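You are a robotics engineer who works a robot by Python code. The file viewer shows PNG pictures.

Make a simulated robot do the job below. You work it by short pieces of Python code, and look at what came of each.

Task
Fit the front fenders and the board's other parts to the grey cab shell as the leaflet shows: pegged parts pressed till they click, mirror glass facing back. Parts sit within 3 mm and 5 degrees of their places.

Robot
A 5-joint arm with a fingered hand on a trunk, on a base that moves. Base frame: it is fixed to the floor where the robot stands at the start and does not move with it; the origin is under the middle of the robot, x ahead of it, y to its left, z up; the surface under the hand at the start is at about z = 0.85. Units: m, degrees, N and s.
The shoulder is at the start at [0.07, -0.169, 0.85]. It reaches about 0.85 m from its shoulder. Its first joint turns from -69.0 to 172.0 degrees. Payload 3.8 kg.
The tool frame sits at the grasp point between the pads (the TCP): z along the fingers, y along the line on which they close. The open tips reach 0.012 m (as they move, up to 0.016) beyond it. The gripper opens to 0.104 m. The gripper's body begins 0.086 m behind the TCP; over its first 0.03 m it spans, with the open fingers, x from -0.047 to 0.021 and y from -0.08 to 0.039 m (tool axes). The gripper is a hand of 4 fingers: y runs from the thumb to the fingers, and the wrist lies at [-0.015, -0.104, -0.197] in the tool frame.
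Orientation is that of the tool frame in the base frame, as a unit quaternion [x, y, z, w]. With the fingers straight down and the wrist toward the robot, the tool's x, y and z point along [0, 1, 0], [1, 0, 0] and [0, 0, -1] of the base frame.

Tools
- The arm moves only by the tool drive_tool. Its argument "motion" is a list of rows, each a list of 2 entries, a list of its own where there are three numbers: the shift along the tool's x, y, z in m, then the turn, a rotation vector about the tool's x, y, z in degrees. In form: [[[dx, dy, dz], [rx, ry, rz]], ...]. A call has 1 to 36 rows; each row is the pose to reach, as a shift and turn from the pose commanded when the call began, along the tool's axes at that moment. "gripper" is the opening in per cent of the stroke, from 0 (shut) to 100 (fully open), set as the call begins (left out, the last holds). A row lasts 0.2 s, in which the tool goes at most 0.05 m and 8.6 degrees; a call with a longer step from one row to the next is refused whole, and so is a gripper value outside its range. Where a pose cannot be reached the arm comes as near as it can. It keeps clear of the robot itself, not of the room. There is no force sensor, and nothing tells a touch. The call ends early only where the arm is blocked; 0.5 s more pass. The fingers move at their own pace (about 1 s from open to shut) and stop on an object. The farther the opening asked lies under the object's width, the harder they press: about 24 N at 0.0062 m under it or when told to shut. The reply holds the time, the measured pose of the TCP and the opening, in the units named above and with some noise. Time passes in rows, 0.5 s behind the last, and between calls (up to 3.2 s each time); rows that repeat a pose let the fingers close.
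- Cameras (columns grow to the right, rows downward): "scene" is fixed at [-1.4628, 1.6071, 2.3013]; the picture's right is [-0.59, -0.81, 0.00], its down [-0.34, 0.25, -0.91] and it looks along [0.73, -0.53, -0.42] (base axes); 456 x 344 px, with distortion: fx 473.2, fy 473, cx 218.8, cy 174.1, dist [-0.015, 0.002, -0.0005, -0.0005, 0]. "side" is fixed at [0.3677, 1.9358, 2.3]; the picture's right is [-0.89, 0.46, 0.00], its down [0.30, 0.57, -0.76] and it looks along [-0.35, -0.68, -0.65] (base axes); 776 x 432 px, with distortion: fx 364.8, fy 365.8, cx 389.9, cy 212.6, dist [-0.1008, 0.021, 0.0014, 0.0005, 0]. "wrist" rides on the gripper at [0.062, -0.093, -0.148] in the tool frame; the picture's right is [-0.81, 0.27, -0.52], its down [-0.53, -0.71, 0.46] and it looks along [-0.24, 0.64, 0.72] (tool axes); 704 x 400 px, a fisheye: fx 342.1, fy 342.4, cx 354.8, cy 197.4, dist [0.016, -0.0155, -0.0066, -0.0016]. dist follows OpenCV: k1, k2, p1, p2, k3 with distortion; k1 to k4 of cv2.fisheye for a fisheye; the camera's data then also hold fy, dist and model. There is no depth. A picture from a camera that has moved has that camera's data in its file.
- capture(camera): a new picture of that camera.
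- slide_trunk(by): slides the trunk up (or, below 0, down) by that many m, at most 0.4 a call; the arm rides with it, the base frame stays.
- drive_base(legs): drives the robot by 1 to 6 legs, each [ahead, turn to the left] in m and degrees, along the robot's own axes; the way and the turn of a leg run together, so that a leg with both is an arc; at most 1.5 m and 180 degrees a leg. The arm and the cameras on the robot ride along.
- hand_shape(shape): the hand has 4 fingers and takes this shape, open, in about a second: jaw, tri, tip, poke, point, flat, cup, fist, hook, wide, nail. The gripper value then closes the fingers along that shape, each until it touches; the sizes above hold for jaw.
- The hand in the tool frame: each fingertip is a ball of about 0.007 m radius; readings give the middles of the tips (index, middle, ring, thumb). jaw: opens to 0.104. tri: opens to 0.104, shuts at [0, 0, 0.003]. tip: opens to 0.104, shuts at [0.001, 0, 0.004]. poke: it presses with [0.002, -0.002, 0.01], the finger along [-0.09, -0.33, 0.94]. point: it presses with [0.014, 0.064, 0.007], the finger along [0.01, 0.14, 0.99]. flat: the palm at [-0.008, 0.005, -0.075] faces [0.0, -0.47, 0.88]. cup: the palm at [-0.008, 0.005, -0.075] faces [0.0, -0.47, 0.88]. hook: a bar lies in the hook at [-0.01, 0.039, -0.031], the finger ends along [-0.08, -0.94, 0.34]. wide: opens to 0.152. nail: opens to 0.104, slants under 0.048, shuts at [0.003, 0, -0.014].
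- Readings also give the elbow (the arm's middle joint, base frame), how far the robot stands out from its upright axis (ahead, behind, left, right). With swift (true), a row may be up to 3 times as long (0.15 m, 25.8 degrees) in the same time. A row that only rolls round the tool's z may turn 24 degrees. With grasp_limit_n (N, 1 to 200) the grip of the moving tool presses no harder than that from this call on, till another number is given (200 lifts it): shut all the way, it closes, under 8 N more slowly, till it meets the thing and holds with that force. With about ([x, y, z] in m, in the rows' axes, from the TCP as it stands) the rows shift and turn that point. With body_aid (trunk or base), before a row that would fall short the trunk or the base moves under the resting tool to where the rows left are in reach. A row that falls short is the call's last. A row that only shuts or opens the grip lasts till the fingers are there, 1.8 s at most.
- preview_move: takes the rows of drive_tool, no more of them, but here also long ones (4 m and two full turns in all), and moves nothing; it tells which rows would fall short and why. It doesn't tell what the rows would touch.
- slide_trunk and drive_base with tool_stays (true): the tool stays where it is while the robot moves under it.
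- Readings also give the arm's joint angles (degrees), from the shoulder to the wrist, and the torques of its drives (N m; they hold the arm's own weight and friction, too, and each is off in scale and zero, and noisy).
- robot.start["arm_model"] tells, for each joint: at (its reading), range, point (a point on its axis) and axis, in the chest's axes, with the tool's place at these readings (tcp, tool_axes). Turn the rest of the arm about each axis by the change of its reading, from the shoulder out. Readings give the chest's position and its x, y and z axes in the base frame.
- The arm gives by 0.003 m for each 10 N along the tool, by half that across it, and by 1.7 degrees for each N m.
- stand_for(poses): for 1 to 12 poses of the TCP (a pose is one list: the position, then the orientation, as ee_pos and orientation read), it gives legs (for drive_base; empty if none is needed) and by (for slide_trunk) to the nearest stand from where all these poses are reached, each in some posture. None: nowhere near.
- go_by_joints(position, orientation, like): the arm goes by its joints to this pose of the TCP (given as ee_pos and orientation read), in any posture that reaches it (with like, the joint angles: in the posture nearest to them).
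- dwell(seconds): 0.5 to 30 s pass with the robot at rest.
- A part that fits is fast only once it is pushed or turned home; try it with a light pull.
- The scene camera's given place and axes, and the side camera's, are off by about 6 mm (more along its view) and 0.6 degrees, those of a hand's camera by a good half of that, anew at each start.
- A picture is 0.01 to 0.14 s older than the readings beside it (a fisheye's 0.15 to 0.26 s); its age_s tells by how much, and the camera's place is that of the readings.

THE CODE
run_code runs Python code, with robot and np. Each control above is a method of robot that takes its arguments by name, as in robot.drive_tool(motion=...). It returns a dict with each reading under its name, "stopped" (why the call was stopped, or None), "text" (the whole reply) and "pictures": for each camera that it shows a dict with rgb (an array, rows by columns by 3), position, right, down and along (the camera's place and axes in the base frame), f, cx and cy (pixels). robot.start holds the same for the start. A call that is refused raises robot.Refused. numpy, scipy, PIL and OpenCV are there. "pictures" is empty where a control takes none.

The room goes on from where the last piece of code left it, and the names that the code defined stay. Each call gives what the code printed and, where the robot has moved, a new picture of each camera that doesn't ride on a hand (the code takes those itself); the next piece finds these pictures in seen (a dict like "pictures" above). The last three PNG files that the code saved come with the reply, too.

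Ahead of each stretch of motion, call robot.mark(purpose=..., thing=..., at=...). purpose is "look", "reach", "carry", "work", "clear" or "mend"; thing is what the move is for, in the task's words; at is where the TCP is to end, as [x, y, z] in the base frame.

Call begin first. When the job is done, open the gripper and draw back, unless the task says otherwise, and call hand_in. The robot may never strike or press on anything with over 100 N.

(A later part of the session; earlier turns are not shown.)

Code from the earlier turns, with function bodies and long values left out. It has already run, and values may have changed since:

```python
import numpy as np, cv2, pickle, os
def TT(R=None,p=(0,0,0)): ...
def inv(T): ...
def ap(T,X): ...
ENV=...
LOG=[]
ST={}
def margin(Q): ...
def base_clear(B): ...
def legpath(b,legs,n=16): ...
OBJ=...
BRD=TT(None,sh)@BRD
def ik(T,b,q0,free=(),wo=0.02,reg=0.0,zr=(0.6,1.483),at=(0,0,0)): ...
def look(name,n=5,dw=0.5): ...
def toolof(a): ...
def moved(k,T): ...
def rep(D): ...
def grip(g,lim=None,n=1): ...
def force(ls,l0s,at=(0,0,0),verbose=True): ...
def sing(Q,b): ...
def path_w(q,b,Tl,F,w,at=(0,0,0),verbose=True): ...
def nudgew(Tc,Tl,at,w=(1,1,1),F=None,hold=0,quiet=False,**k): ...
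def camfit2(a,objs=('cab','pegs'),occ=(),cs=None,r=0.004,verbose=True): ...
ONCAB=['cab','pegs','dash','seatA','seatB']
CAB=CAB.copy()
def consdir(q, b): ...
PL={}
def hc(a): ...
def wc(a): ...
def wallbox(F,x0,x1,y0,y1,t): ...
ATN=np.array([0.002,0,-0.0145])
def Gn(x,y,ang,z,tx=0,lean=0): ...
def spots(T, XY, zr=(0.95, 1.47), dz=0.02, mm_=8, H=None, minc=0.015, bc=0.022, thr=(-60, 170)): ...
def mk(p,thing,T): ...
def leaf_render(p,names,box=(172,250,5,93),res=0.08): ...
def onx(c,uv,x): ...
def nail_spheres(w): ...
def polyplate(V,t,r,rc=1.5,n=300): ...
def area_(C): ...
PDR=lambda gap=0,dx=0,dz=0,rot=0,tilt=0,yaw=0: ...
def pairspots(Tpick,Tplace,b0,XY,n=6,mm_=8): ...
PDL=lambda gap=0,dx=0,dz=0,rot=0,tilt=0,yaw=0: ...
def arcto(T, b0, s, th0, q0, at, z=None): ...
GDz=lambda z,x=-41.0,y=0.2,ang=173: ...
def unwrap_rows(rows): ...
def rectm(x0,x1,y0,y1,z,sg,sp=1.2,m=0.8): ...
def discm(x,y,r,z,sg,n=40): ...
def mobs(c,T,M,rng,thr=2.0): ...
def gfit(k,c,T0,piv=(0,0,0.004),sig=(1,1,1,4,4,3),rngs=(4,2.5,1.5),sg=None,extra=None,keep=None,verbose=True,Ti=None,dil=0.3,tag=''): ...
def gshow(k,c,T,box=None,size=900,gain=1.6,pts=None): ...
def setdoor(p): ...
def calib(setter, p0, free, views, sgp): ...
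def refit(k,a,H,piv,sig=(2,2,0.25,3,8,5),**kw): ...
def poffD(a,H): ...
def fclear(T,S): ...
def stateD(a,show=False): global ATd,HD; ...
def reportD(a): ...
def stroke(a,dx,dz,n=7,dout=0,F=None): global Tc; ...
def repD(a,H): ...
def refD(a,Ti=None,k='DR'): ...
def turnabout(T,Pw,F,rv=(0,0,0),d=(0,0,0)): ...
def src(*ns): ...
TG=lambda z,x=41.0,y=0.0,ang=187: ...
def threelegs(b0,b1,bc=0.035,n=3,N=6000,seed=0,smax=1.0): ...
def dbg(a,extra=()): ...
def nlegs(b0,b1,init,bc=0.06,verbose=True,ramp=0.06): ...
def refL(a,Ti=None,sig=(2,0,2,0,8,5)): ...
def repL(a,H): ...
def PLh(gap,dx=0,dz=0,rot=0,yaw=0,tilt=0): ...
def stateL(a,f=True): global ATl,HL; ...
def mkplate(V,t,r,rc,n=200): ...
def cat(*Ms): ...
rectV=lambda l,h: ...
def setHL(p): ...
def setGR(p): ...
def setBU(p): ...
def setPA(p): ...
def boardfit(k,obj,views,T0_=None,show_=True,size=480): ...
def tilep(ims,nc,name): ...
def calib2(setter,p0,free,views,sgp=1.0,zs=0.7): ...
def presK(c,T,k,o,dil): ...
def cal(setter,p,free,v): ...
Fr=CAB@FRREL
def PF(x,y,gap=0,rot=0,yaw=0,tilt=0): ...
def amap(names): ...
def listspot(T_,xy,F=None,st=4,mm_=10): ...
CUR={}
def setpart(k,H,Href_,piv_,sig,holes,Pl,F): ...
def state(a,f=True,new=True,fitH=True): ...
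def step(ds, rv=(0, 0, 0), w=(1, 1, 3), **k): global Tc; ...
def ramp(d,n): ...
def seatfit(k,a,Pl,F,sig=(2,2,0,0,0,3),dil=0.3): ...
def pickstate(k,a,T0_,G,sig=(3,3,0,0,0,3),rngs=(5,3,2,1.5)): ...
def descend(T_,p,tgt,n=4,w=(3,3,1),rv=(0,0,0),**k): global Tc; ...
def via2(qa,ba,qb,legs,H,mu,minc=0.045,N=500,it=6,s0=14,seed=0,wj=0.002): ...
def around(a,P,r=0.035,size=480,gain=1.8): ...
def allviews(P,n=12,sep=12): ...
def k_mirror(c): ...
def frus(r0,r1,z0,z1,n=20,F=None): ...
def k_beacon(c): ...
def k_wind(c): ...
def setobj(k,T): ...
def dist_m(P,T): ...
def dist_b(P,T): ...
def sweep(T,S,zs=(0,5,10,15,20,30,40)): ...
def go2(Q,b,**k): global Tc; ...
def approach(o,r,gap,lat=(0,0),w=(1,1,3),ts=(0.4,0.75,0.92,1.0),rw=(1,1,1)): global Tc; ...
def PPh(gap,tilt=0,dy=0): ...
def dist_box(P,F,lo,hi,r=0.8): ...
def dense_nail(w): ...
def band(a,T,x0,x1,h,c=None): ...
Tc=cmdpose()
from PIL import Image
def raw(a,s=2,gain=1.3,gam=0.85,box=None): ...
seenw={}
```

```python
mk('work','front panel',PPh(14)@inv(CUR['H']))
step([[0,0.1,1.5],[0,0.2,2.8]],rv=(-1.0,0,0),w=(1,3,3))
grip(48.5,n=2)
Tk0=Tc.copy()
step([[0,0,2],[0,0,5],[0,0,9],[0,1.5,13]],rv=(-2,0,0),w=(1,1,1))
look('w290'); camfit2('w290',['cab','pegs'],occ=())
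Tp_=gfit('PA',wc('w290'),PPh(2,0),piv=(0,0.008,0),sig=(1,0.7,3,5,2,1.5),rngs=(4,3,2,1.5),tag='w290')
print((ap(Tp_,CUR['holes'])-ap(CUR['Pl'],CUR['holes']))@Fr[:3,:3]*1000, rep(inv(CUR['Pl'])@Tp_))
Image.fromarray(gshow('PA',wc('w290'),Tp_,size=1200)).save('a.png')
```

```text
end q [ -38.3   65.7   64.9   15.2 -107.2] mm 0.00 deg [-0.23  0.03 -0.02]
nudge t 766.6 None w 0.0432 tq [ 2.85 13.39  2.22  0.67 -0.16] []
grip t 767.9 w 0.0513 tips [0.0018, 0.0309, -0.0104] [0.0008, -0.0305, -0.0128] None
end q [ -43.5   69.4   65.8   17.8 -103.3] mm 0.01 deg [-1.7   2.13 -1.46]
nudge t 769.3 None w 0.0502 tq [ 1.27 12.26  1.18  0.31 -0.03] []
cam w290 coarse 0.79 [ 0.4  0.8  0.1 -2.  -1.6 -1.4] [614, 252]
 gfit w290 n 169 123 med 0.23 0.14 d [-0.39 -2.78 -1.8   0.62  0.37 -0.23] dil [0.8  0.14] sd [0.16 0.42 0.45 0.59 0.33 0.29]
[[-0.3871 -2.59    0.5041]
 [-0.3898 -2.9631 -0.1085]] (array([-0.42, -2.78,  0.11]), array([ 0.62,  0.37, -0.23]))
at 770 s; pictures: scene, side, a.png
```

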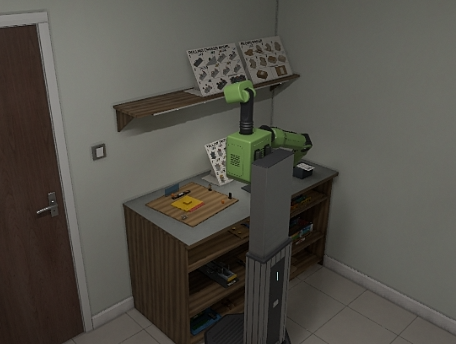

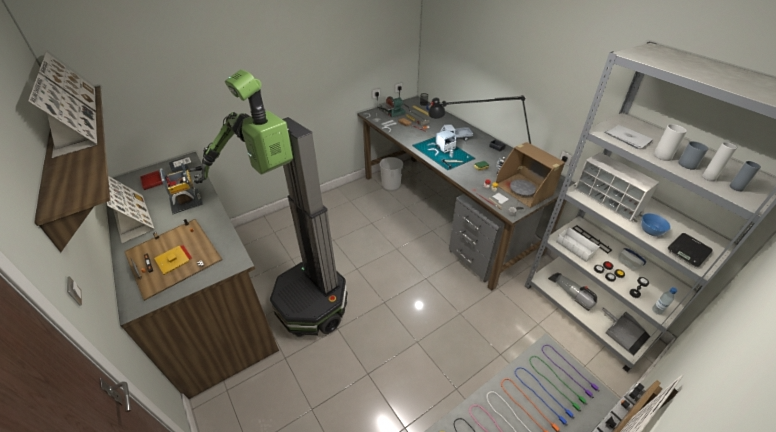

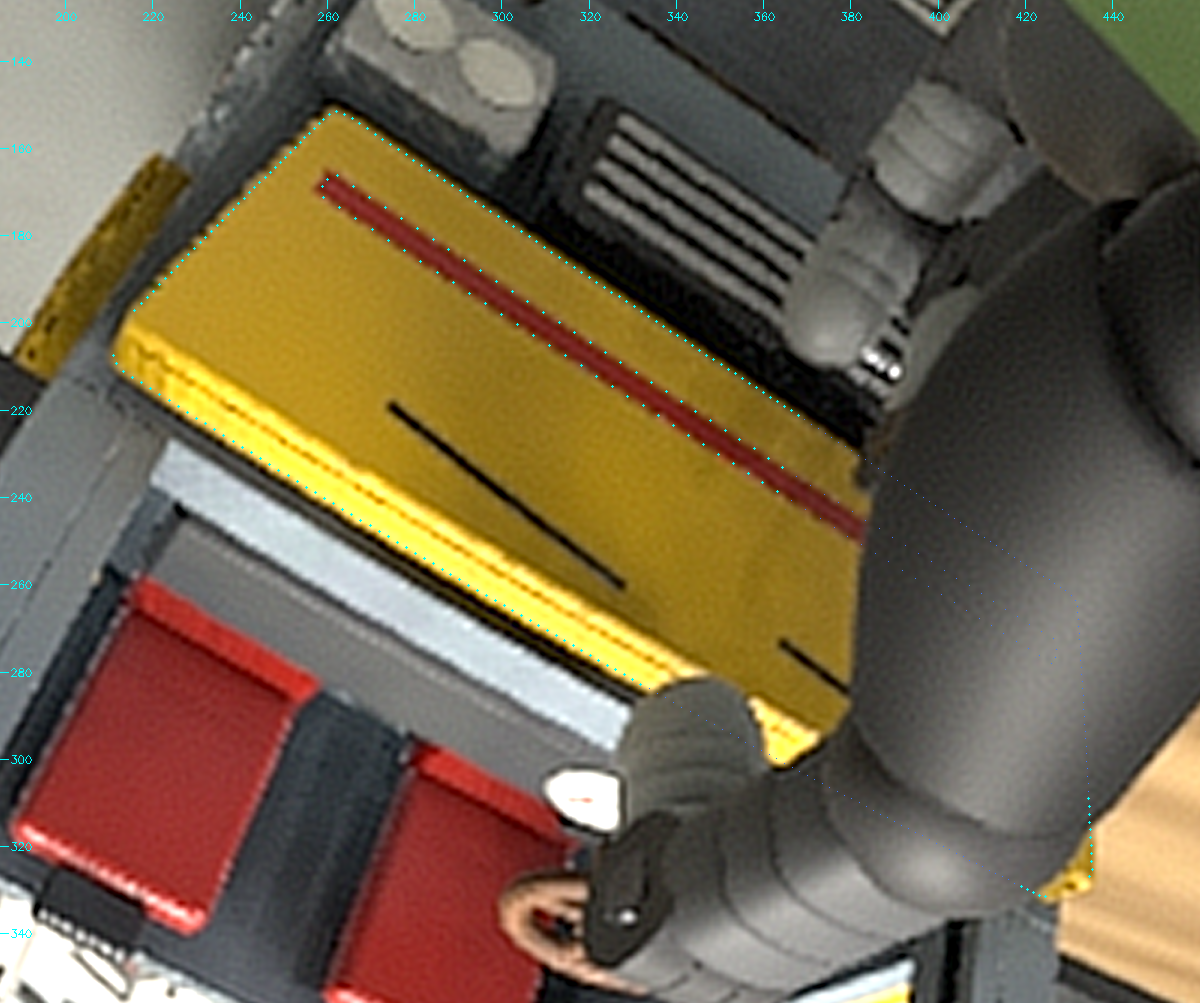

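```python
print(PL['PA'][1:3])
TIP=np.array([0.003,-0.002,-0.007])
Tn=toolof('w290'); pt=ap(inv(Fr),ap(Tn,TIP))*1000; print('tip in wall frame',pt.round(1),'tool z in Fr',(Fr[:3,:3].T@Tn[:3,2]).round(3))
tP=PL['PA'][1]
d_=np.array([0,38.5,tP-1.0])-pt; print(d_)
CUR['at']=TIP
mk('work','front panel',TT(None,Fr[:3,:3]@d_/1000)@Tc)
Tk=Tc.copy(); Tl=[turnabout(Tk,ap(Tk,TIP),Fr,d=d_*np.array(s_)) for s_ in ([0.4,0.4,0],[0.8,0.8,0.05],[1,1,0.2],[1,1,0.5],[1,1,0.75],[1,1,0.9],[1,1,1])]
q0=ik(Tc,ST['bb'],ST['q'],at=TIP)[0]; Q=path_w(q0,ST['bb'],Tl,Fr,(1,1,1),at=TIP,verbose=True); print(np.round(Q,1))
```

```text
(8.2, 0.74)
tip in wall frame [ 0.5 37.1 15.7] tool z in Fr [-0.037 -0.14  -0.989]
[-0.4884  1.4465 -8.4835]
end q [ -41.6   68.5   66.4   15.4 -104.2] mm 0.00 deg [ 1.29 -1.24  0.89]
[[ -43.5   69.4   65.8   17.8 -103.3]
 [ -43.7   69.6   65.8   18.  -103. ]
 [ -43.8   69.8   65.9   18.1 -102.9]
 [ -43.6   69.7   66.    17.7 -102.9]
 [ -42.9   69.3   66.2   16.8 -103.3]
 [ -42.2   68.9   66.3   16.1 -103.7]
 [ -41.9   68.6   66.3   15.7 -104. ]
 [ -41.6   68.5   66.4   15.4 -104.2]]
at 770 s; pictures: none, as the robot has not moved
```

```python
base_=LOG[-2:]
Tc=nudgew(Tc,Tl,TIP,w=(1,1,1),F=Fr,gripper=0,grasp_limit_n=20)
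def pstate(a,k,T0_,piv=(0,0.008,0),sig=(1,0.7,3,5,2,1.5)):
    look(a); camfit2(a,['cab','pegs'],occ=())
    Tn=toolof(a); print('tip',(ap(inv(CUR['F']),ap(Tn,TIP))*1000).round(1),'cmd-cam',((Tc[:3,3]-Tn[:3,3])@CUR['F'][:3,:3]*1000).round(1),'F',(CUR['F'][:3,:3].T@CAB[:3,:3]@force(LOG[-2:],base_,TIP,verbose=False)).round(1),ST['r']['fingertips'][0],ST['r']['fingertips'][-1])
    T_=gfit(k,wc(a),T0_,piv=piv,sig=sig,rngs=(4,3,2,1.5),tag=a)
    print(((ap(T_,CUR['holes'])-ap(CUR['Pl'],CUR['holes']))@CUR['F'][:3,:3]*1000).round(2).tolist(), rep(inv(CUR['Pl'])@T_)[1])
    seatfit(k,a,CUR['Pl'],CUR['F'],sig=(2,4,0,0,0,3))
    return T_
seatfit('PA','w290',CUR['Pl'],Fr,sig=(2,4,0,0,0,3))
Tp_=pstate('w291','PA',PPh(2,0))
Image.fromarray(gshow('PA',wc('w291'),Tp_,size=1200)).save('a.png')
```

```text
end q [ -41.6   68.5   66.4   15.4 -104.2] mm 0.00 deg [ 1.29 -1.24  0.89]
nudge t 771.6 None w 0.0188 tq [ 1.71 13.49  2.69  0.42 -0.03] []
w290 if flush: [-0.25 -2.84  0.  ] [-0.   -0.    0.08]
cam w291 coarse 0.78 [-1.1  1.   1.1 -1.6  2.1 -1.6] [728, 206]
tip [-2.2 44.9  6.6] cmd-cam [ 0.7 -7.4  1.4] F [ -0.  -11.9  -5. ] [0.0065, -0.0038, -0.0187] [0.0037, -0.0169, -0.0134]
 gfit w291 n 159 102 med 0.26 0.12 d [ 0.19 -1.63 -3.07 -0.31  0.21 -0.17] dil [0.48 0.16] sd [0.17 0.43 0.42 0.57 0.37 0.33]
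[[0.19, -1.48, -0.89], [0.19, -1.78, -1.24]] [-0.31  0.21 -0.17]
w291 if flush: [ 0.22 -0.66 -0.  ] [-0.  -0.   0.1]
at 772 s; pictures: scene, side, a.png
```

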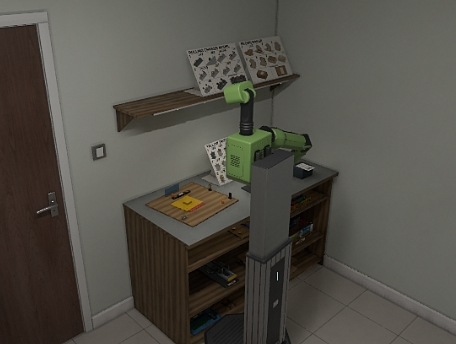

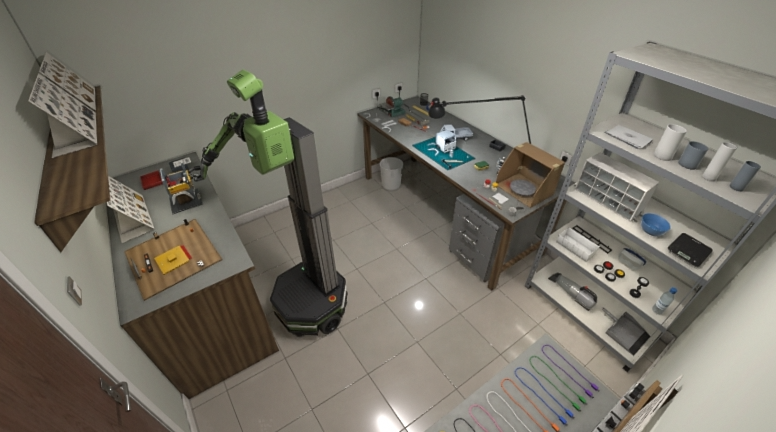

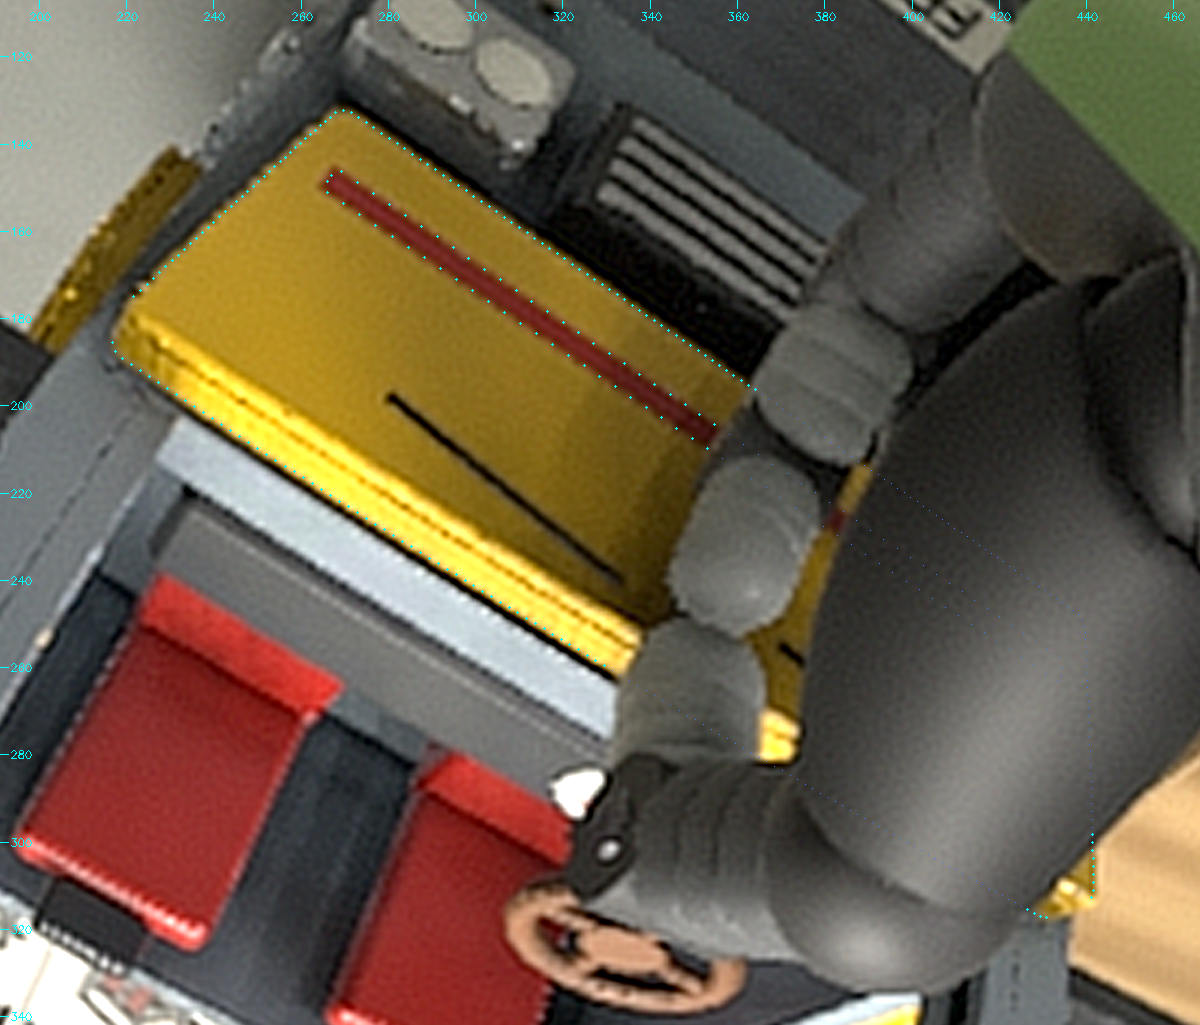

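```python
step([[0,3,0],[0,5,0.5],[0,5,3],[0,4,6],[0,2,7.5],[0,1,7.5]],w=(1,1,1),gripper=0,grasp_limit_n=4)
grip(0,20)
Tp_=pstate('w292','PA',PPh(0,0))
Image.fromarray(gshow('PA',wc('w292'),Tp_,size=1200)).save('a.png')
```

```text
end q [ -43.8   69.9   65.6   18.8 -102.8] mm 0.01 deg [-1.41  1.83 -1.28]
nudge t 774.2 None w 0.0 tq [-3.05  7.42  0.47 -0.27  0.15] []
grip t 774.9 w 0.0 tips [0.0063, -0.0054, -0.0181] [0.0042, -0.0152, -0.0123] None
cam w292 coarse 0.79 [-0.3  0.4 -0.1  0.2 -1.1 -0.7] [691, 195]
tip [-2.6 44.8 11.8] cmd-cam [ 1.1 -6.3  3.8] F [  0.5 -17.7   1.2] [0.0063, -0.0054, -0.0181] [0.0042, -0.0152, -0.0123]
 gfit w292 n 156 108 med 0.20 0.12 d [-0.07 -1.51 -0.77  0.26  0.2  -0.15] dil [0.55 0.16] sd [0.19 0.57 0.62 0.81 0.32 0.31]
[[-0.07, -1.39, -0.6], [-0.07, -1.63, -0.94]] [ 0.26  0.2  -0.15]
w292 if flush: [ 0.07 -0.68 -0.  ] [-0.    0.    0.05]
at 775 s; pictures: scene, side, a.png
```

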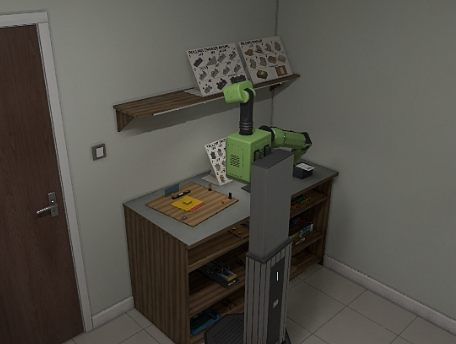

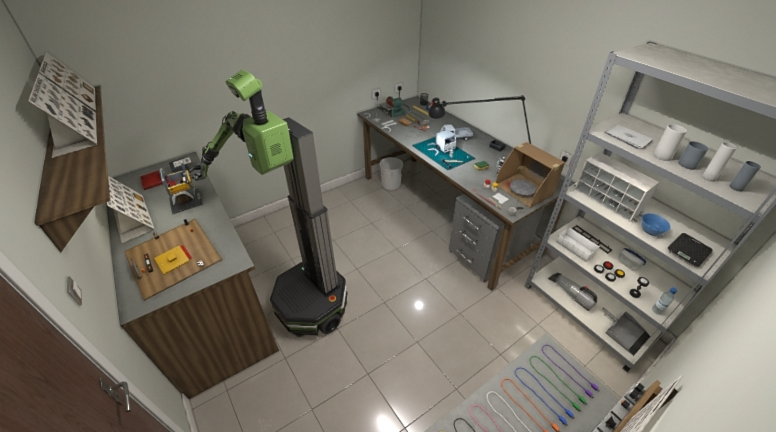

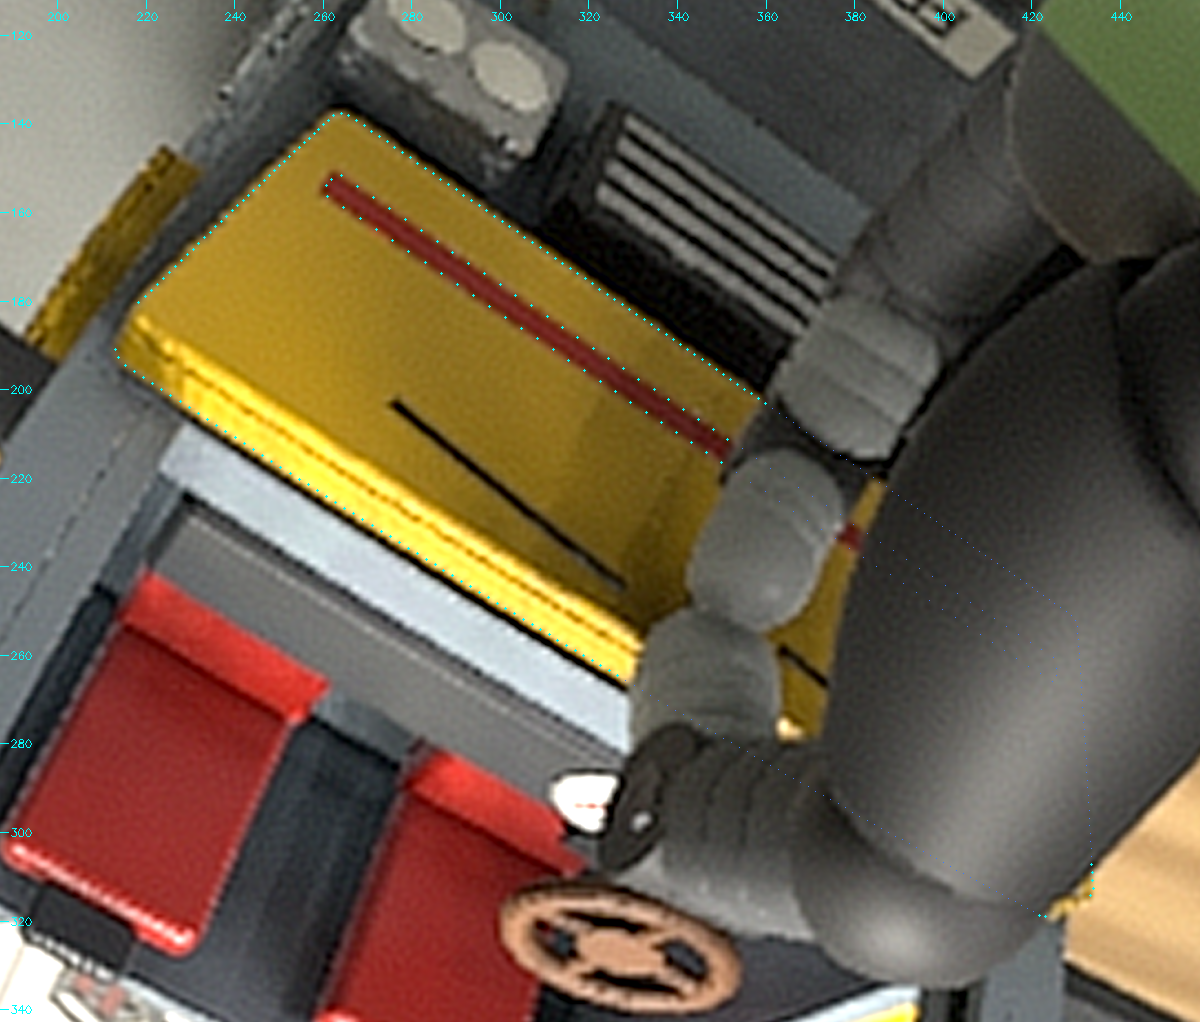

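```python
step([[0,4,-1.5],[0,8,-1],[0,10,1.5],[0,10,4],[0,8,5.5]],w=(1,1,1))
Tp_=pstate('w293','PA',PPh(0,0))
Image.fromarray(gshow('PA',wc('w293'),Tp_,size=1200)).save('a.png')
```

```text
end q [ -46.3   72.4   63.5   25.5 -100.9] mm 0.01 deg [-1.42  3.47 -2.44]
nudge t 776.6 None w 0.0 tq [ 1.24 11.49  1.07  0.32 -0.06] []
cam w293 coarse 0.76 [-1.1 -0.2  0.4  0.1 -2.4 -2.1] [899, 215]
tip [-0.9 47.1 19.6] cmd-cam [-0.6 -0.5  1.4] F [ 0.  -0.2  1. ] [0.0052, -0.0024, -0.0172] [0.0047, -0.0133, -0.0139]
 gfit w293 n 160 114 med 0.22 0.10 d [-0.3  -3.82 -3.34 -2.03 -0.44  0.53] dil [0.21 0.08] sd [0.18 1.24 1.39 1.56 0.31 0.3 ]
[[-0.3, -4.27, -3.71], [-0.3, -3.37, -2.98]] [-2.03 -0.44  0.53]
w293 if flush: [-0.23 -0.64 -0.  ] [-0.   -0.    0.07]
at 777 s; pictures: scene, side, a.png
```

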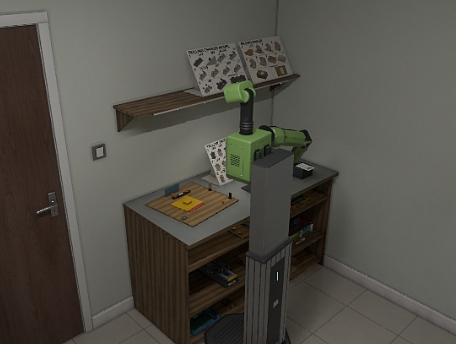

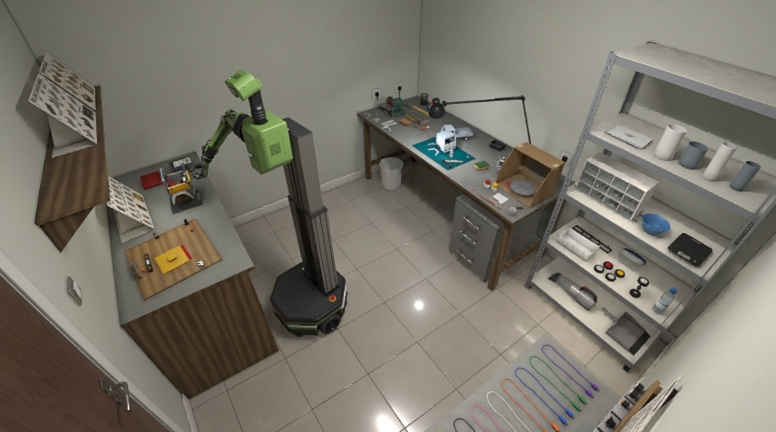

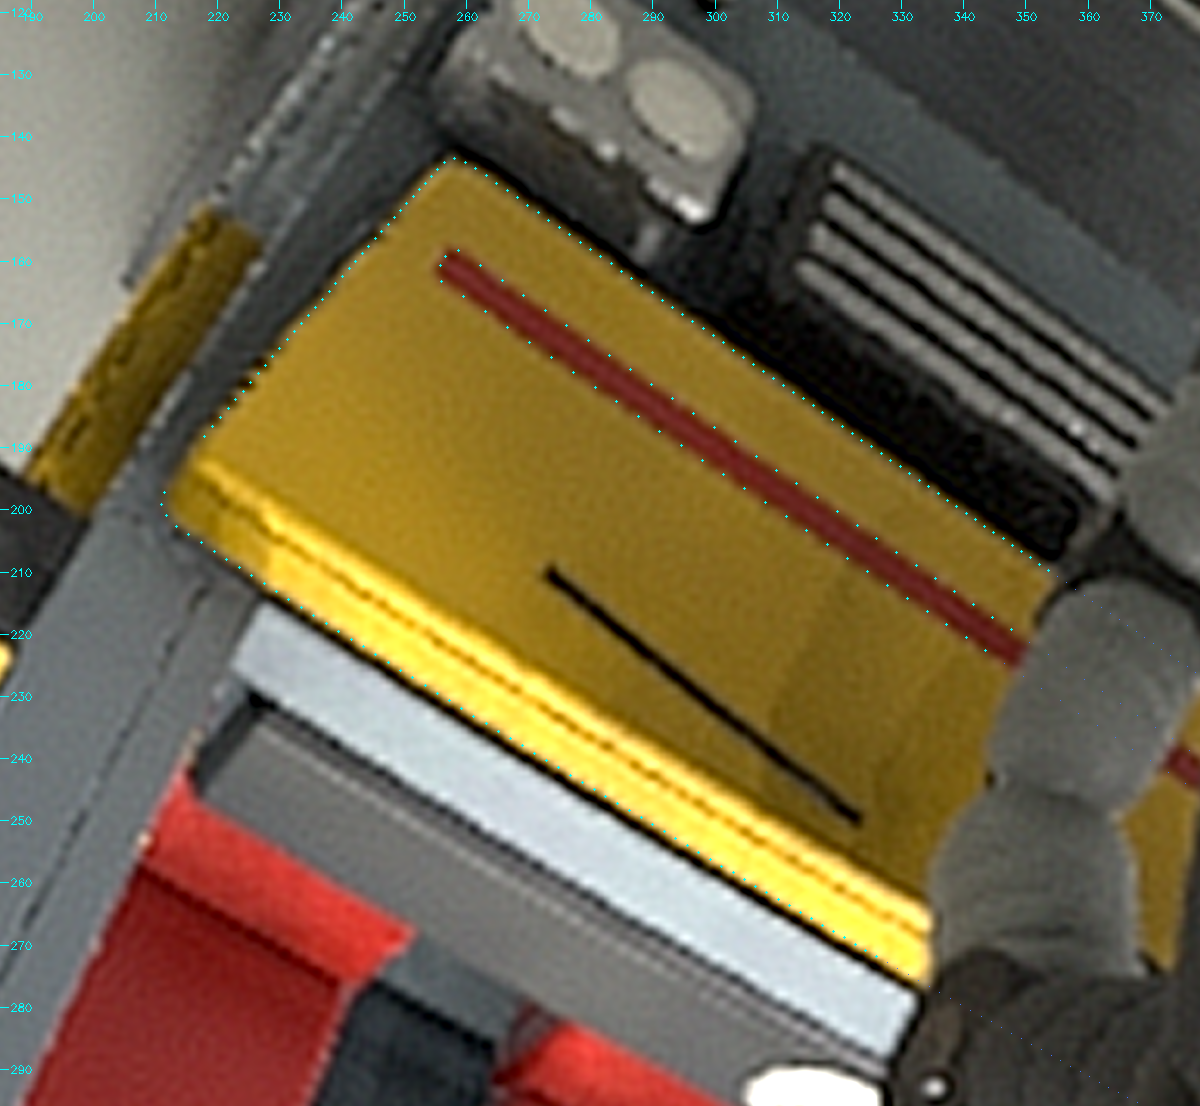

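```python
TIP=np.array([0.0047,-0.011,-0.0058]); CUR['at']=TIP
Tn=toolof('w293'); pt=ap(inv(Fr),ap(Tn,TIP))*1000; print('tip',pt.round(1))
d_=np.array([0,37.5,8.2-3.6])-pt; print(d_)
mk('work','front panel',TT(None,Fr[:3,:3]@d_/1000)@Tc)
base_=LOG[-2:]
step([d_*np.array(s_) for s_ in ([0.5,0.5,0.1],[0.95,0.95,0.3],[1,1,0.6],[1,1,0.8],[1,1,0.92],[1,1,1])],w=(1,1,1))
Tp_=pstate('w294','PA',PPh(0,0))
Image.fromarray(gshow('PA',wc('w294'),Tp_,size=1000)).save('a.png')
```

```text
tip [ 1.1 55.6 16.7]
[ -1.0665 -18.0723 -12.088 ]
end q [ -37.3   64.    63.8   16.3 -108.9] mm 0.02 deg [ 5.93 -6.21  3.94]
nudge t 778.6 None w 0.0 tq [ 2.06 12.87  2.66  0.43  0.03] []
cam w294 coarse 0.75 [ 0.2  0.4  0.1 -1.5 -1.7 -1.5] [661, 195]
tip [ 0.9 36.8  7.5] cmd-cam [-1.5  0.2 -1.4] F [-0.1 -2.4 -5.6] [0.0052, -0.0024, -0.0172] [0.0047, -0.0133, -0.0139]
 gfit w294 n 182 97 med 0.18 0.11 d [ 0.27 -1.41 -1.03 -0.92  0.48 -0.21] dil [0.11 0.15] sd [0.13 0.28 0.35 0.64 0.38 0.23]
[[0.27, -1.23, -0.63], [0.27, -1.59, -1.43]] [-0.92  0.48 -0.21]
w294 if flush: [ 0.22 -0.65  0.  ] [-0.   -0.    0.07]
at 779 s; pictures: scene, side, a.png
```

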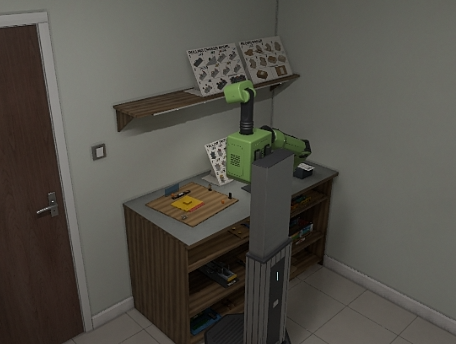

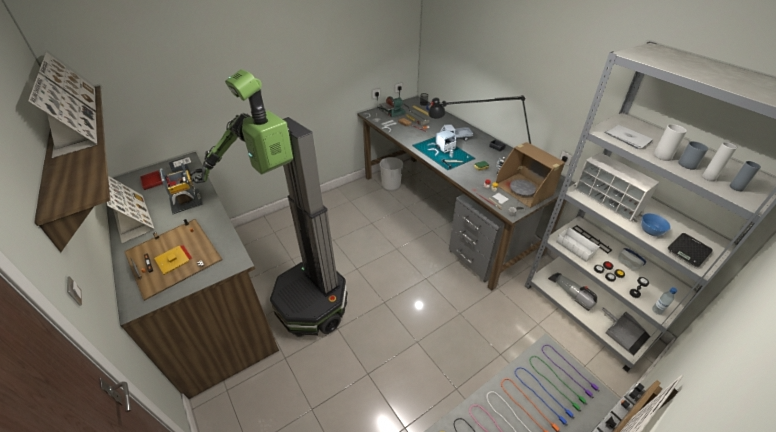

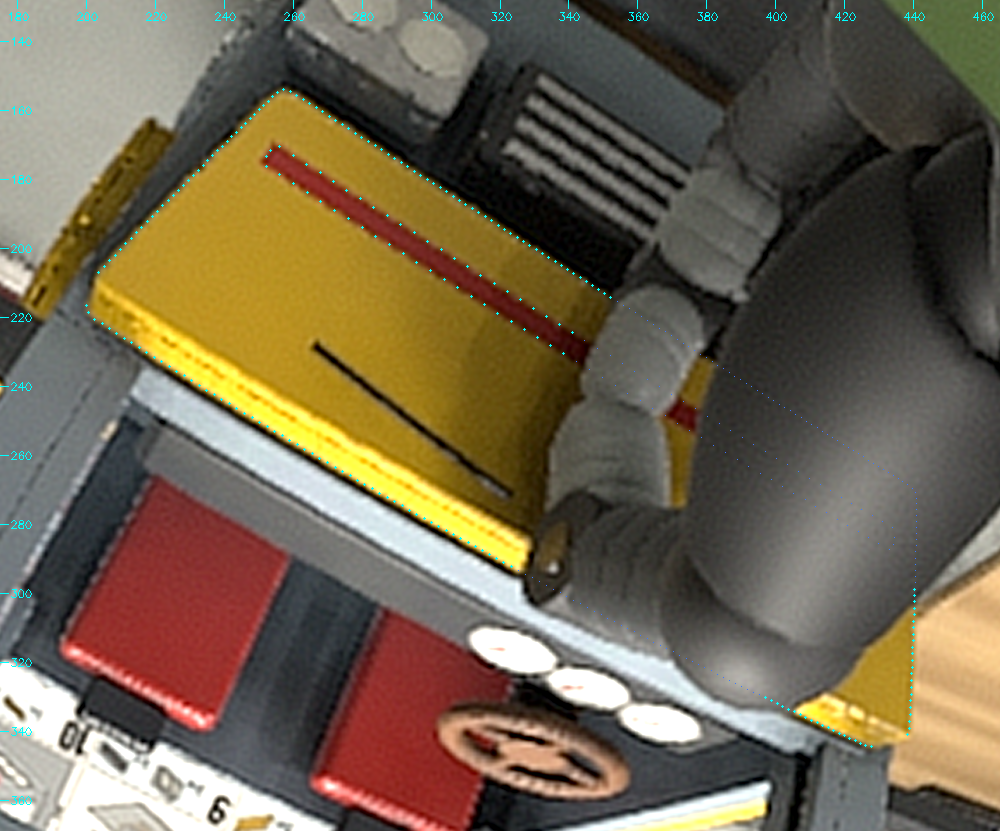

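```python
PlP=PF(0,30.4)
try: moved('panel',PlP)
except Exception as e: print('moved',e)
print(ONCAB); print(list(ENV.keys())); print(list(OBJ.keys()))
for k_ in ENV:
    if k_.startswith('a_'):
        e=ENV[k_]; print(k_,type(e),[np.round(x,4).tolist() if not (hasattr(x,'shape') and x.shape==(4,4)) else ((inv(Fr)@x)[:3,3]*1000).round(1).tolist() for x in e])
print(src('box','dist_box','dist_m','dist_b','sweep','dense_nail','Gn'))
```

```text
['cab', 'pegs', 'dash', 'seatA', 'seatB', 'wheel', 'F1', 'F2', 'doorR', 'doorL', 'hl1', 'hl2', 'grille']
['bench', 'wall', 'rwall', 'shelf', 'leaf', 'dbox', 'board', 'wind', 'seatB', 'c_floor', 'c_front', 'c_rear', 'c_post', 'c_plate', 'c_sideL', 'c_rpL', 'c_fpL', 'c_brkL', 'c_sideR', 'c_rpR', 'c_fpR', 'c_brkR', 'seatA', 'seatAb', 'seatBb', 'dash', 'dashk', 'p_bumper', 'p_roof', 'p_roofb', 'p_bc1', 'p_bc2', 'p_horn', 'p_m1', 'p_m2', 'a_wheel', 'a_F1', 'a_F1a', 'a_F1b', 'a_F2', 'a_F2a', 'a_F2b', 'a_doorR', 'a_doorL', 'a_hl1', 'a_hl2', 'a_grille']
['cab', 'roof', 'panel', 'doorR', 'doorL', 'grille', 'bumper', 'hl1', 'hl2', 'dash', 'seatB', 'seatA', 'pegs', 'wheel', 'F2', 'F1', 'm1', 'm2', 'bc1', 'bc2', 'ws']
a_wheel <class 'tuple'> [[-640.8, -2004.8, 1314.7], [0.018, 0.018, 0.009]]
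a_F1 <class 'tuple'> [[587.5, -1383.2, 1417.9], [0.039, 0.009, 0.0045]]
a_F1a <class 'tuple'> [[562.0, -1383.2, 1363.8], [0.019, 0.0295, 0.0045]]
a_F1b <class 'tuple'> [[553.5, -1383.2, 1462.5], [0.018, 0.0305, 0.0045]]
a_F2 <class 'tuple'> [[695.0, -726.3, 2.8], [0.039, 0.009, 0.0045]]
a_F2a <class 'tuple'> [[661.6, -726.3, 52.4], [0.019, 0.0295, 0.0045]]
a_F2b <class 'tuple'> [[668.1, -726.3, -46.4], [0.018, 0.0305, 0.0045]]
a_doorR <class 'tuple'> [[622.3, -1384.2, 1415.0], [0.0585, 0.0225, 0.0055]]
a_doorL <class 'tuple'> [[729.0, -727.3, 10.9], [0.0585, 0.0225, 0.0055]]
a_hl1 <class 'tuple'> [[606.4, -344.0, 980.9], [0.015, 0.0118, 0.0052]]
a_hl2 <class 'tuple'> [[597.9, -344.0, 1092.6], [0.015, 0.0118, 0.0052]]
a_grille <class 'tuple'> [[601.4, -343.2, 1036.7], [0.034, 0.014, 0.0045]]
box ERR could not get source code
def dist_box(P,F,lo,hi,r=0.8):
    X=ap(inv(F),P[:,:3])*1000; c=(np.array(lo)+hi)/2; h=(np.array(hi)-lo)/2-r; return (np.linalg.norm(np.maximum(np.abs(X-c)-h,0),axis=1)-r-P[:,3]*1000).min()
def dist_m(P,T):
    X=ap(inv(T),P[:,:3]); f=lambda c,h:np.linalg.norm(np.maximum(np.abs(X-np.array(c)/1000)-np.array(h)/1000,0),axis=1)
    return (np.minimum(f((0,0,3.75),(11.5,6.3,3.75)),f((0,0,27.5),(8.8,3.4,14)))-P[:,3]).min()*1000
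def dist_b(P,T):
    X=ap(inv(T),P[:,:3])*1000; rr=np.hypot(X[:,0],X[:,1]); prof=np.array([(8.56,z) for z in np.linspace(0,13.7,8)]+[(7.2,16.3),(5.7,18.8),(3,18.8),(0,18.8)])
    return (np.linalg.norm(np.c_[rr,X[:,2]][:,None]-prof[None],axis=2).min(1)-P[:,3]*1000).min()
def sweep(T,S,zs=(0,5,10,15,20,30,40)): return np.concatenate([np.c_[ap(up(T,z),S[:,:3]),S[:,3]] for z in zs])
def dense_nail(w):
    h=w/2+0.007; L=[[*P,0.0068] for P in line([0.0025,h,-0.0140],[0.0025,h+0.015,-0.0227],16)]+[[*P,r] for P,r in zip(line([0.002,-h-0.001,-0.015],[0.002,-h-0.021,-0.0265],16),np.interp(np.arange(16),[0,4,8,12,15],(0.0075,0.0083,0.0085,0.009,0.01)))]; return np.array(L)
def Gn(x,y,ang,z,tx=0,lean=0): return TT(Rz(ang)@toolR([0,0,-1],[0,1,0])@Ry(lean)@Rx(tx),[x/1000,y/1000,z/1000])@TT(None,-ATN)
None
at 779 s; pictures: none, as the robot has not moved
```

```python
ONCAB.append('panel'); ENV['a_panel']=wallbox(Fr,-72,72,6.4,54.4,8.4)
def fbox(k_,F=Fr):
    Ti,h=ENV[k_]; c=ap(inv(F),inv(Ti)[:3,3])*1000; return c.round(1),(np.array(h)*1000).round(1)
for k_ in ['a_hl1','a_hl2','a_grille','a_panel','c_plate','c_post','c_front']: print(k_,fbox(k_))
for k_ in ['hl1','hl2','grille']: print(k_,((inv(Fr)@OBJ[k_]['T'])[:3,3]*1000).round(1))
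for k_ in ['HL','GR','BU']: C=PL[k_][0]; print(k_,C.min(0).round(1),C.max(0).round(1),PL[k_][1:3])
print((inv(BRD)@OBJ['bumper']['T']).round(4))
print(np.round(ap(inv(Fr),OBJ['pegs']['T'][:3,3])*1000,1), OBJ['pegs'].keys())
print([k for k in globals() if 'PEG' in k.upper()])
```

```text
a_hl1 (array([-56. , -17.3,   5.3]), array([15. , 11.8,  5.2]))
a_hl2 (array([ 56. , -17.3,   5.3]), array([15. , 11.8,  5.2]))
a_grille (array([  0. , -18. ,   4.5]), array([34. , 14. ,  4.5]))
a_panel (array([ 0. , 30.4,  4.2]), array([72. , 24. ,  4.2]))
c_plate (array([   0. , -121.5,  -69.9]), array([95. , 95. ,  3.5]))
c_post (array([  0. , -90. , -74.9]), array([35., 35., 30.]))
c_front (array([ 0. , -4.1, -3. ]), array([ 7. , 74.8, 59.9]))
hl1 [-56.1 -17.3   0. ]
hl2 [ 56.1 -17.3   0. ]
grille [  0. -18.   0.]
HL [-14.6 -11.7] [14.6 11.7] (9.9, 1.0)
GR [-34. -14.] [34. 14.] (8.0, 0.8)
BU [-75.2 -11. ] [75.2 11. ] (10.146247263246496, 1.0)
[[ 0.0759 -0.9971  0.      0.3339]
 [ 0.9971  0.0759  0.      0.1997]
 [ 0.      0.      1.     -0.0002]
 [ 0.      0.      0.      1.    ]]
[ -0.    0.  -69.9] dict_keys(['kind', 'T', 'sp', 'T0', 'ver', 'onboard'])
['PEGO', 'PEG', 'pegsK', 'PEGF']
at 779 s; pictures: none, as the robot has not moved
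```

```python
print(ST['b'],ST['bb'])
TBU=OBJ['bumper']['T'].copy()
ZG=10.8
for ang in (0,180):
    G_=Gn(0,0,ang,ZG); T_=TBU@G_; print('ang',ang,'tool y in base',T_[:3,1].round(2),T_[:3,3].round(3))
    R_=listspot(T_,ST['b'][:2],F=TBU)
print('H panel',CUR['H'].round(3)); print(inv(Gn(0,0,0,ZG)).round(3)); print(inv(Gn(0,0,180,ZG)).round(3))
```

```text
[ 0.1501  0.2717 15.9029  1.4566] [ 0.1516  0.2726 15.8793  1.4543]
ang 0 tool y in base [-0.98 -0.18  0.  ] [0.956 0.221 0.853]
ang 180 tool y in base [0.98 0.18 0.  ] [0.956 0.217 0.853]
    [122. 131.  24. -62. -42.] [110.79   1.16] m [12.] cons [ 0.3  -0.81  0.51] sing [0.026]
    [118. 128.  36. -77. -37.] [110.67   1.06] m [19.] cons [ 0.22 -0.82  0.53] sing [0.037]
H panel [[ 1.    -0.007 -0.014  0.002]
 [-0.007 -1.     0.003  0.001]
 [-0.014 -0.003 -1.    -0.007]
 [ 0.     0.     0.     1.   ]]
[[-1.     0.     0.     0.002]
 [ 0.     1.     0.     0.   ]
 [ 0.     0.    -1.    -0.004]
 [ 0.     0.     0.     1.   ]]
[[ 1.    -0.     0.     0.002]
 [-0.    -1.     0.     0.   ]
 [ 0.     0.    -1.    -0.004]
 [ 0.     0.     0.     1.   ]]
at 779 s; pictures: none, as the robot has not moved
```

```python
Gb=Gn(0,0,180,ZG); Tpk=TBU@Gb; Hb=inv(Gb)
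PlBu=PF(0,-51.3); Tplc=PF(0,-51.3,2.5,tilt=6)@Gb
import time; t0=time.time()
XY=np.array([(x,y) for x in np.arange(0.09,0.26,0.03) for y in np.arange(0.15,0.40,0.04)]+[tuple(ST['b'][:2])])
Rp=spots(Tpk,XY,mm_=8,zr=(1.0,1.465),bc=0.025); Rq=spots(Tplc,XY,mm_=8,zr=(1.0,1.465),bc=0.025); print(time.time()-t0,len(Rp),len(Rq))
for xy in XY:
    a_=Rp[np.linalg.norm(Rp[:,5:7]-xy,axis=1)<1e-4]; b_=Rq[np.linalg.norm(Rq[:,5:7]-xy,axis=1)<1e-4]
    if len(a_) or len(b_): print(xy.round(3),'pick',sorted(set((a_[:,7]/10).round().astype(int)*10)),(a_[:,8].min().round(2),a_[:,8].max().round(2)) if len(a_) else '','place',sorted(set((b_[:,7]/5).round().astype(int)*5)),(b_[:,8].min().round(2),b_[:,8].max().round(2)) if len(b_) else '')
```

```text
0.4638810157775879 156 634
[0.09 0.15] pick []  place [np.int64(-5), np.int64(0), np.int64(5), np.int64(10), np.int64(15), np.int64(20)] (np.float64(1.0), np.float64(1.46))
[0.09 0.19] pick []  place [np.int64(-5), np.int64(0), np.int64(5), np.int64(10), np.int64(15), np.int64(20), np.int64(25)] (np.float64(1.0), np.float64(1.46))
[0.09 0.23] pick []  place [np.int64(-5), np.int64(0), np.int64(5), np.int64(10), np.int64(15), np.int64(20), np.int64(25)] (np.float64(1.0), np.float64(1.42))
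[0.09 0.27] pick [np.int64(90)] (np.float64(1.0), np.float64(1.0)) place [np.int64(-5), np.int64(0), np.int64(5), np.int64(10), np.int64(15), np.int64(20), np.int64(25)] (np.float64(1.0), np.float64(1.38))
[0.09 0.31] pick []  place [np.int64(-5), np.int64(0), np.int64(5), np.int64(10), np.int64(15), np.int64(20), np.int64(25), np.int64(50)] (np.float64(1.0), np.float64(1.34))
[0.09 0.35] pick []  place [np.int64(-5), np.int64(0), np.int64(5), np.int64(10), np.int64(15), np.int64(20), np.int64(40), np.int64(45)] (np.float64(1.0), np.float64(1.28))
[0.09 0.39] pick []  place [np.int64(0), np.int64(5), np.int64(10), np.int64(15), np.int64(20), np.int64(40)] (np.float64(1.0), np.float64(1.2))
[0.12 0.15] pick [np.int64(30), np.int64(110)] (np.float64(1.0), np.float64(1.08)) place [np.int64(-10), np.int64(-5), np.int64(0), np.int64(5), np.int64(10), np.int64(15), np.int64(20)] (np.float64(1.0), np.float64(1.46))
[0.12 0.19] pick [np.int64(20), np.int64(110)] (np.float64(1.0), np.float64(1.0)) place [np.int64(-10), np.int64(-5), np.int64(0), np.int64(5), np.int64(10), np.int64(15), np.int64(20)] (np.float64(1.0), np.float64(1.46))
[0.12 0.23] pick [np.int64(110)] (np.float64(1.0), np.float64(1.02)) place [np.int64(-10), np.int64(-5), np.int64(0), np.int64(5), np.int64(10), np.int64(15), np.int64(20), np.int64(25)] (np.float64(1.0), np.float64(1.44))
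[0.12 0.27] pick [np.int64(100)] (np.float64(1.0), np.float64(1.08)) place [np.int64(-10), np.int64(-5), np.int64(0), np.int64(5), np.int64(10), np.int64(15), np.int64(20)] (np.float64(1.0), np.float64(1.4))
[0.12 0.31] pick [np.int64(100)] (np.float64(1.0), np.float64(1.04)) place [np.int64(-10), np.int64(-5), np.int64(0), np.int64(5), np.int64(10), np.int64(15), np.int64(20), np.int64(50)] (np.float64(1.0), np.float64(1.36))
[0.12 0.35] pick [np.int64(90)] (np.float64(1.0), np.float64(1.02)) place [np.int64(-5), np.int64(0), np.int64(5), np.int64(10), np.int64(15), np.int64(20), np.int64(45)] (np.float64(1.0), np.float64(1.3))
[0.12 0.39] pick [np.int64(80), np.int64(90)] (np.float64(1.0), np.float64(1.04)) place [np.int64(-5), np.int64(0), np.int64(5), np.int64(10), np.int64(15), np.int64(20), np.int64(35), np.int64(40)] (np.float64(1.0), np.float64(1.24))
[0.15 0.15] pick [np.int64(20), np.int64(30), np.int64(120)] (np.float64(1.0), np.float64(1.22)) place [np.int64(-10), np.int64(-5), np.int64(0), np.int64(5), np.int64(10), np.int64(15)] (np.float64(1.0), np.float64(1.46))
[0.15 0.19] pick [np.int64(20), np.int64(120)] (np.float64(1.0), np.float64(1.2)) place [np.int64(-15), np.int64(-10), np.int64(-5), np.int64(0), np.int64(5), np.int64(10), np.int64(15)] (np.float64(1.0), np.float64(1.46))
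[0.15 0.23] pick [np.int64(10), np.int64(110), np.int64(120)] (np.float64(1.0), np.float64(1.14)) place [np.int64(-15), np.int64(-10), np.int64(-5), np.int64(0), np.int64(5), np.int64(10), np.int64(15), np.int64(20)] (np.float64(1.0), np.float64(1.46))
[0.15 0.27] pick [np.int64(110)] (np.float64(1.0), np.float64(1.12)) place [np.int64(-15), np.int64(-10), np.int64(-5), np.int64(0), np.int64(5), np.int64(10), np.int64(15), np.int64(20)] (np.float64(1.0), np.float64(1.42))
[0.15 0.31] pick [np.int64(100), np.int64(110)] (np.float64(1.0), np.float64(1.14)) place [np.int64(-10), np.int64(-5), np.int64(0), np.int64(5), np.int64(10), np.int64(15), np.int64(20)] (np.float64(1.0), np.float64(1.38))
[0.15 0.35] pick [np.int64(100)] (np.float64(1.0), np.float64(1.14)) place [np.int64(-10), np.int64(-5), np.int64(0), np.int64(5), np.int64(10), np.int64(15), np.int64(45)] (np.float64(1.0), np.float64(1.32))
[0.15 0.39] pick []  place [np.int64(-5), np.int64(0), np.int64(5), np.int64(10), np.int64(15), np.int64(35), np.int64(40)] (np.float64(1.0), np.float64(1.26))
[0.18 0.15] pick [np.int64(20), np.int64(30), np.int64(130)] (np.float64(1.0), np.float64(1.32)) place [np.int64(-15), np.int64(-10), np.int64(-5), np.int64(0), np.int64(5), np.int64(10)] (np.float64(1.0), np.float64(1.46))
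[0.18 0.19] pick [np.int64(20)] (np.float64(1.04), np.float64(1.28)) place [np.int64(-15), np.int64(-10), np.int64(-5), np.int64(0), np.int64(5), np.int64(10), np.int64(15)] (np.float64(1.0), np.float64(1.46))
[0.18 0.23] pick [np.int64(10)] (np.float64(1.02), np.float64(1.24)) place [np.int64(-15), np.int64(-10), np.int64(-5), np.int64(0), np.int64(5), np.int64(10), np.int64(15), np.int64(20)] (np.float64(1.0), np.float64(1.46))
[0.18 0.27] pick [np.int64(0)] (np.float64(1.02), np.float64(1.16)) place [np.int64(-15), np.int64(-10), np.int64(-5), np.int64(0), np.int64(5), np.int64(10), np.int64(15), np.int64(20)] (np.float64(1.0), np.float64(1.44))
[0.18 0.31] pick []  place [np.int64(-15), np.int64(-10), np.int64(-5), np.int64(0), np.int64(5), np.int64(10), np.int64(15), np.int64(20)] (np.float64(1.0), np.float64(1.4))
[0.18 0.35] pick []  place [np.int64(-5), np.int64(0), np.int64(5), np.int64(10), np.int64(15), np.int64(45)] (np.float64(1.16), np.float64(1.34))
[0.21 0.15] pick []  place [np.int64(0), np.int64(5), np.int64(10)] (np.float64(1.3), np.float64(1.46))
[0.15  0.272] pick [np.int64(110)] (np.float64(1.0), np.float64(1.16)) place [np.int64(-15), np.int64(-10), np.int64(-5), np.int64(0), np.int64(5), np.int64(10), np.int64(15), np.int64(20)] (np.float64(1.0), np.float64(1.42))
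at 779 s; pictures: none, as the robot has not moved
```

```python
b0=ST['b'].copy()
for ahead,turn in [(0.03,-15),(0.036,-15),(0.042,-15)]:
    B=legpath(b0,[[ahead,turn]]); be=B[-1]; print('leg',ahead,turn,be.round(3),'clear',np.round(base_clear(B),3) if np.ndim(base_clear(B))==0 else np.round(base_clear(B).min(),3))
    R_=spots(Tpk,np.array([be[:2]]),mm_=4,zr=(0.98,1.465),bc=0.02)
    for r_ in R_[::2]:
        if r_[7]<60: print('   ',r_[:5].round(0),r_[7:9].round(2),'m',margin(r_[None,:5]).round(0),'cons',(TBU[:3,:3].T@consdir(r_[:5],r_[5:9])[0]).round(2),'sing',sing(r_[None,:5],r_[5:9]).round(3))
print('place'); R_=listspot(Tplc,be[:2],F=Fr,st=2)
print(robot.start['arm_model'])
```

```text
leg 0.03 -15 [0.18  0.276 0.903 1.457] clear 0.04
    [ 68.  -7.  29. -60.  -4.] [0.3  1.14] m [16.] cons [-0.02 -0.82  0.57] sing [0.021]
    [ 69.  -7.  34. -67.  -4.] [0.37 1.1 ] m [16.] cons [-0.02 -0.82  0.57] sing [0.026]
    [ 73.  -8.  34. -70.  -4.] [-0.68  1.06] m [15.] cons [ 0.02 -0.82  0.57] sing [0.025]
leg 0.036 -15 [0.186 0.277 0.903 1.457] clear 0.034
    [ 64.  -7.  28. -56.  -5.] [0.52 1.18] m [16.] cons [-0.03 -0.82  0.57] sing [0.021]
    [ 64.  -6.  37. -64.  -5.] [1.04 1.14] m [17.] cons [-0.06 -0.82  0.57] sing [0.03]
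    [ 66.  -6.  41. -70.  -4.] [1.03 1.1 ] m [17.] cons [-0.05 -0.82  0.57] sing [0.033]
    [ 70.  -7.  42. -74.  -4.] [0.59 1.06] m [16.] cons [-0.04 -0.82  0.57] sing [0.033]
    [ 72.  -7.  41. -76.  -4.] [0.15 1.04] m [16.] cons [-0.02 -0.82  0.57] sing [0.032]
    [ 75.  -9.  37. -76.  -4.] [-1.24  1.02] m [14.] cons [ 0.02 -0.82  0.57] sing [0.028]
leg 0.042 -15 [0.192 0.278 0.903 1.457] clear 0.028
    [ 61.  -6.  31. -55.  -5.] [0.82 1.2 ] m [17.] cons [-0.06 -0.82  0.57] sing [0.024]
    [ 61.  -6.  40. -64.  -5.] [1.38 1.16] m [17.] cons [-0.08 -0.82  0.57] sing [0.034]
    [ 62.  -6.  44. -70.  -4.] [1.51 1.12] m [17.] cons [-0.07 -0.82  0.57] sing [0.038]
    [ 65.  -6.  46. -75.  -4.] [1.33 1.08] m [17.] cons [-0.06 -0.82  0.57] sing [0.039]
    [ 69.  -7.  46. -79.  -4.] [0.77 1.04] m [16.] cons [-0.04 -0.82  0.57] sing [0.037]
    [ 75.  -9.  41. -80.  -4.] [-1.01  1.  ] m [14.] cons [ 0.01 -0.82  0.57] sing [0.032]
place
    [ -23.   50.   41.   36. -125.] [15.67  1.42] m [29.] cons [-0.1   0.91 -0.41] sing [0.033]
    [ -28.   55.   58.   26. -122.] [10.19  1.38] m [38.] cons [-0.31  0.86 -0.41] sing [0.039]
    [ -30.   61.   69.   19. -118.] [5.99 1.34] m [36.] cons [-0.38  0.83 -0.41] sing [0.043]
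    [ -32.   68.   78.   14. -114.] [2.29 1.3 ] m [34.] cons [-0.38  0.84 -0.39] sing [0.045]
    [ -32.   74.   85.   10. -109.] [-1.14  1.26] m [34.] cons [-0.27  0.88 -0.38] sing [0.046]
{'at': [128.11, -1.45, 0.0, 24.06, 0.0, -115.17, 1.45], 'range': [[-66.0, 170.0], [-23.0, 147.0], [0.0, 0.0], [2.0, 144.0], [0.0, 0.0], [-115.0, 115.0], [-172.0, 172.0]], 'point': [[0.07, -0.1003, 0.0001], [0.07, -0.1695, 0.0001], [0.1501, -0.1669, 0.0629], [0.3187, -0.1608, 0.2329], [0.3873, -0.1584, 0.2992], [0.4772, -0.1539, 0.4697], [0.5103, -0.154, 0.4257]], 'axis': [[0.0, -1.0, 0.0001], [0.6172, -0.0001, -0.7868], [0.0, 0.0, 0.0], [0.02, -0.9997, 0.0158], [0.0, 0.0, 0.0], [0.02, -0.9997, 0.0158], [0.6018, -0.0006, -0.7986]], 'slides': [False, False, False, False, False, False, False], 'tcp': [0.5817, -0.1391, 0.2724], 'tool_axes': [[0.0003, 1.0, -0.0005], [1.0, -0.0003, 0.0], [0.0, -0.0005, -1.0]]}
at 779 s; pictures: none, as the robot has not moved
```

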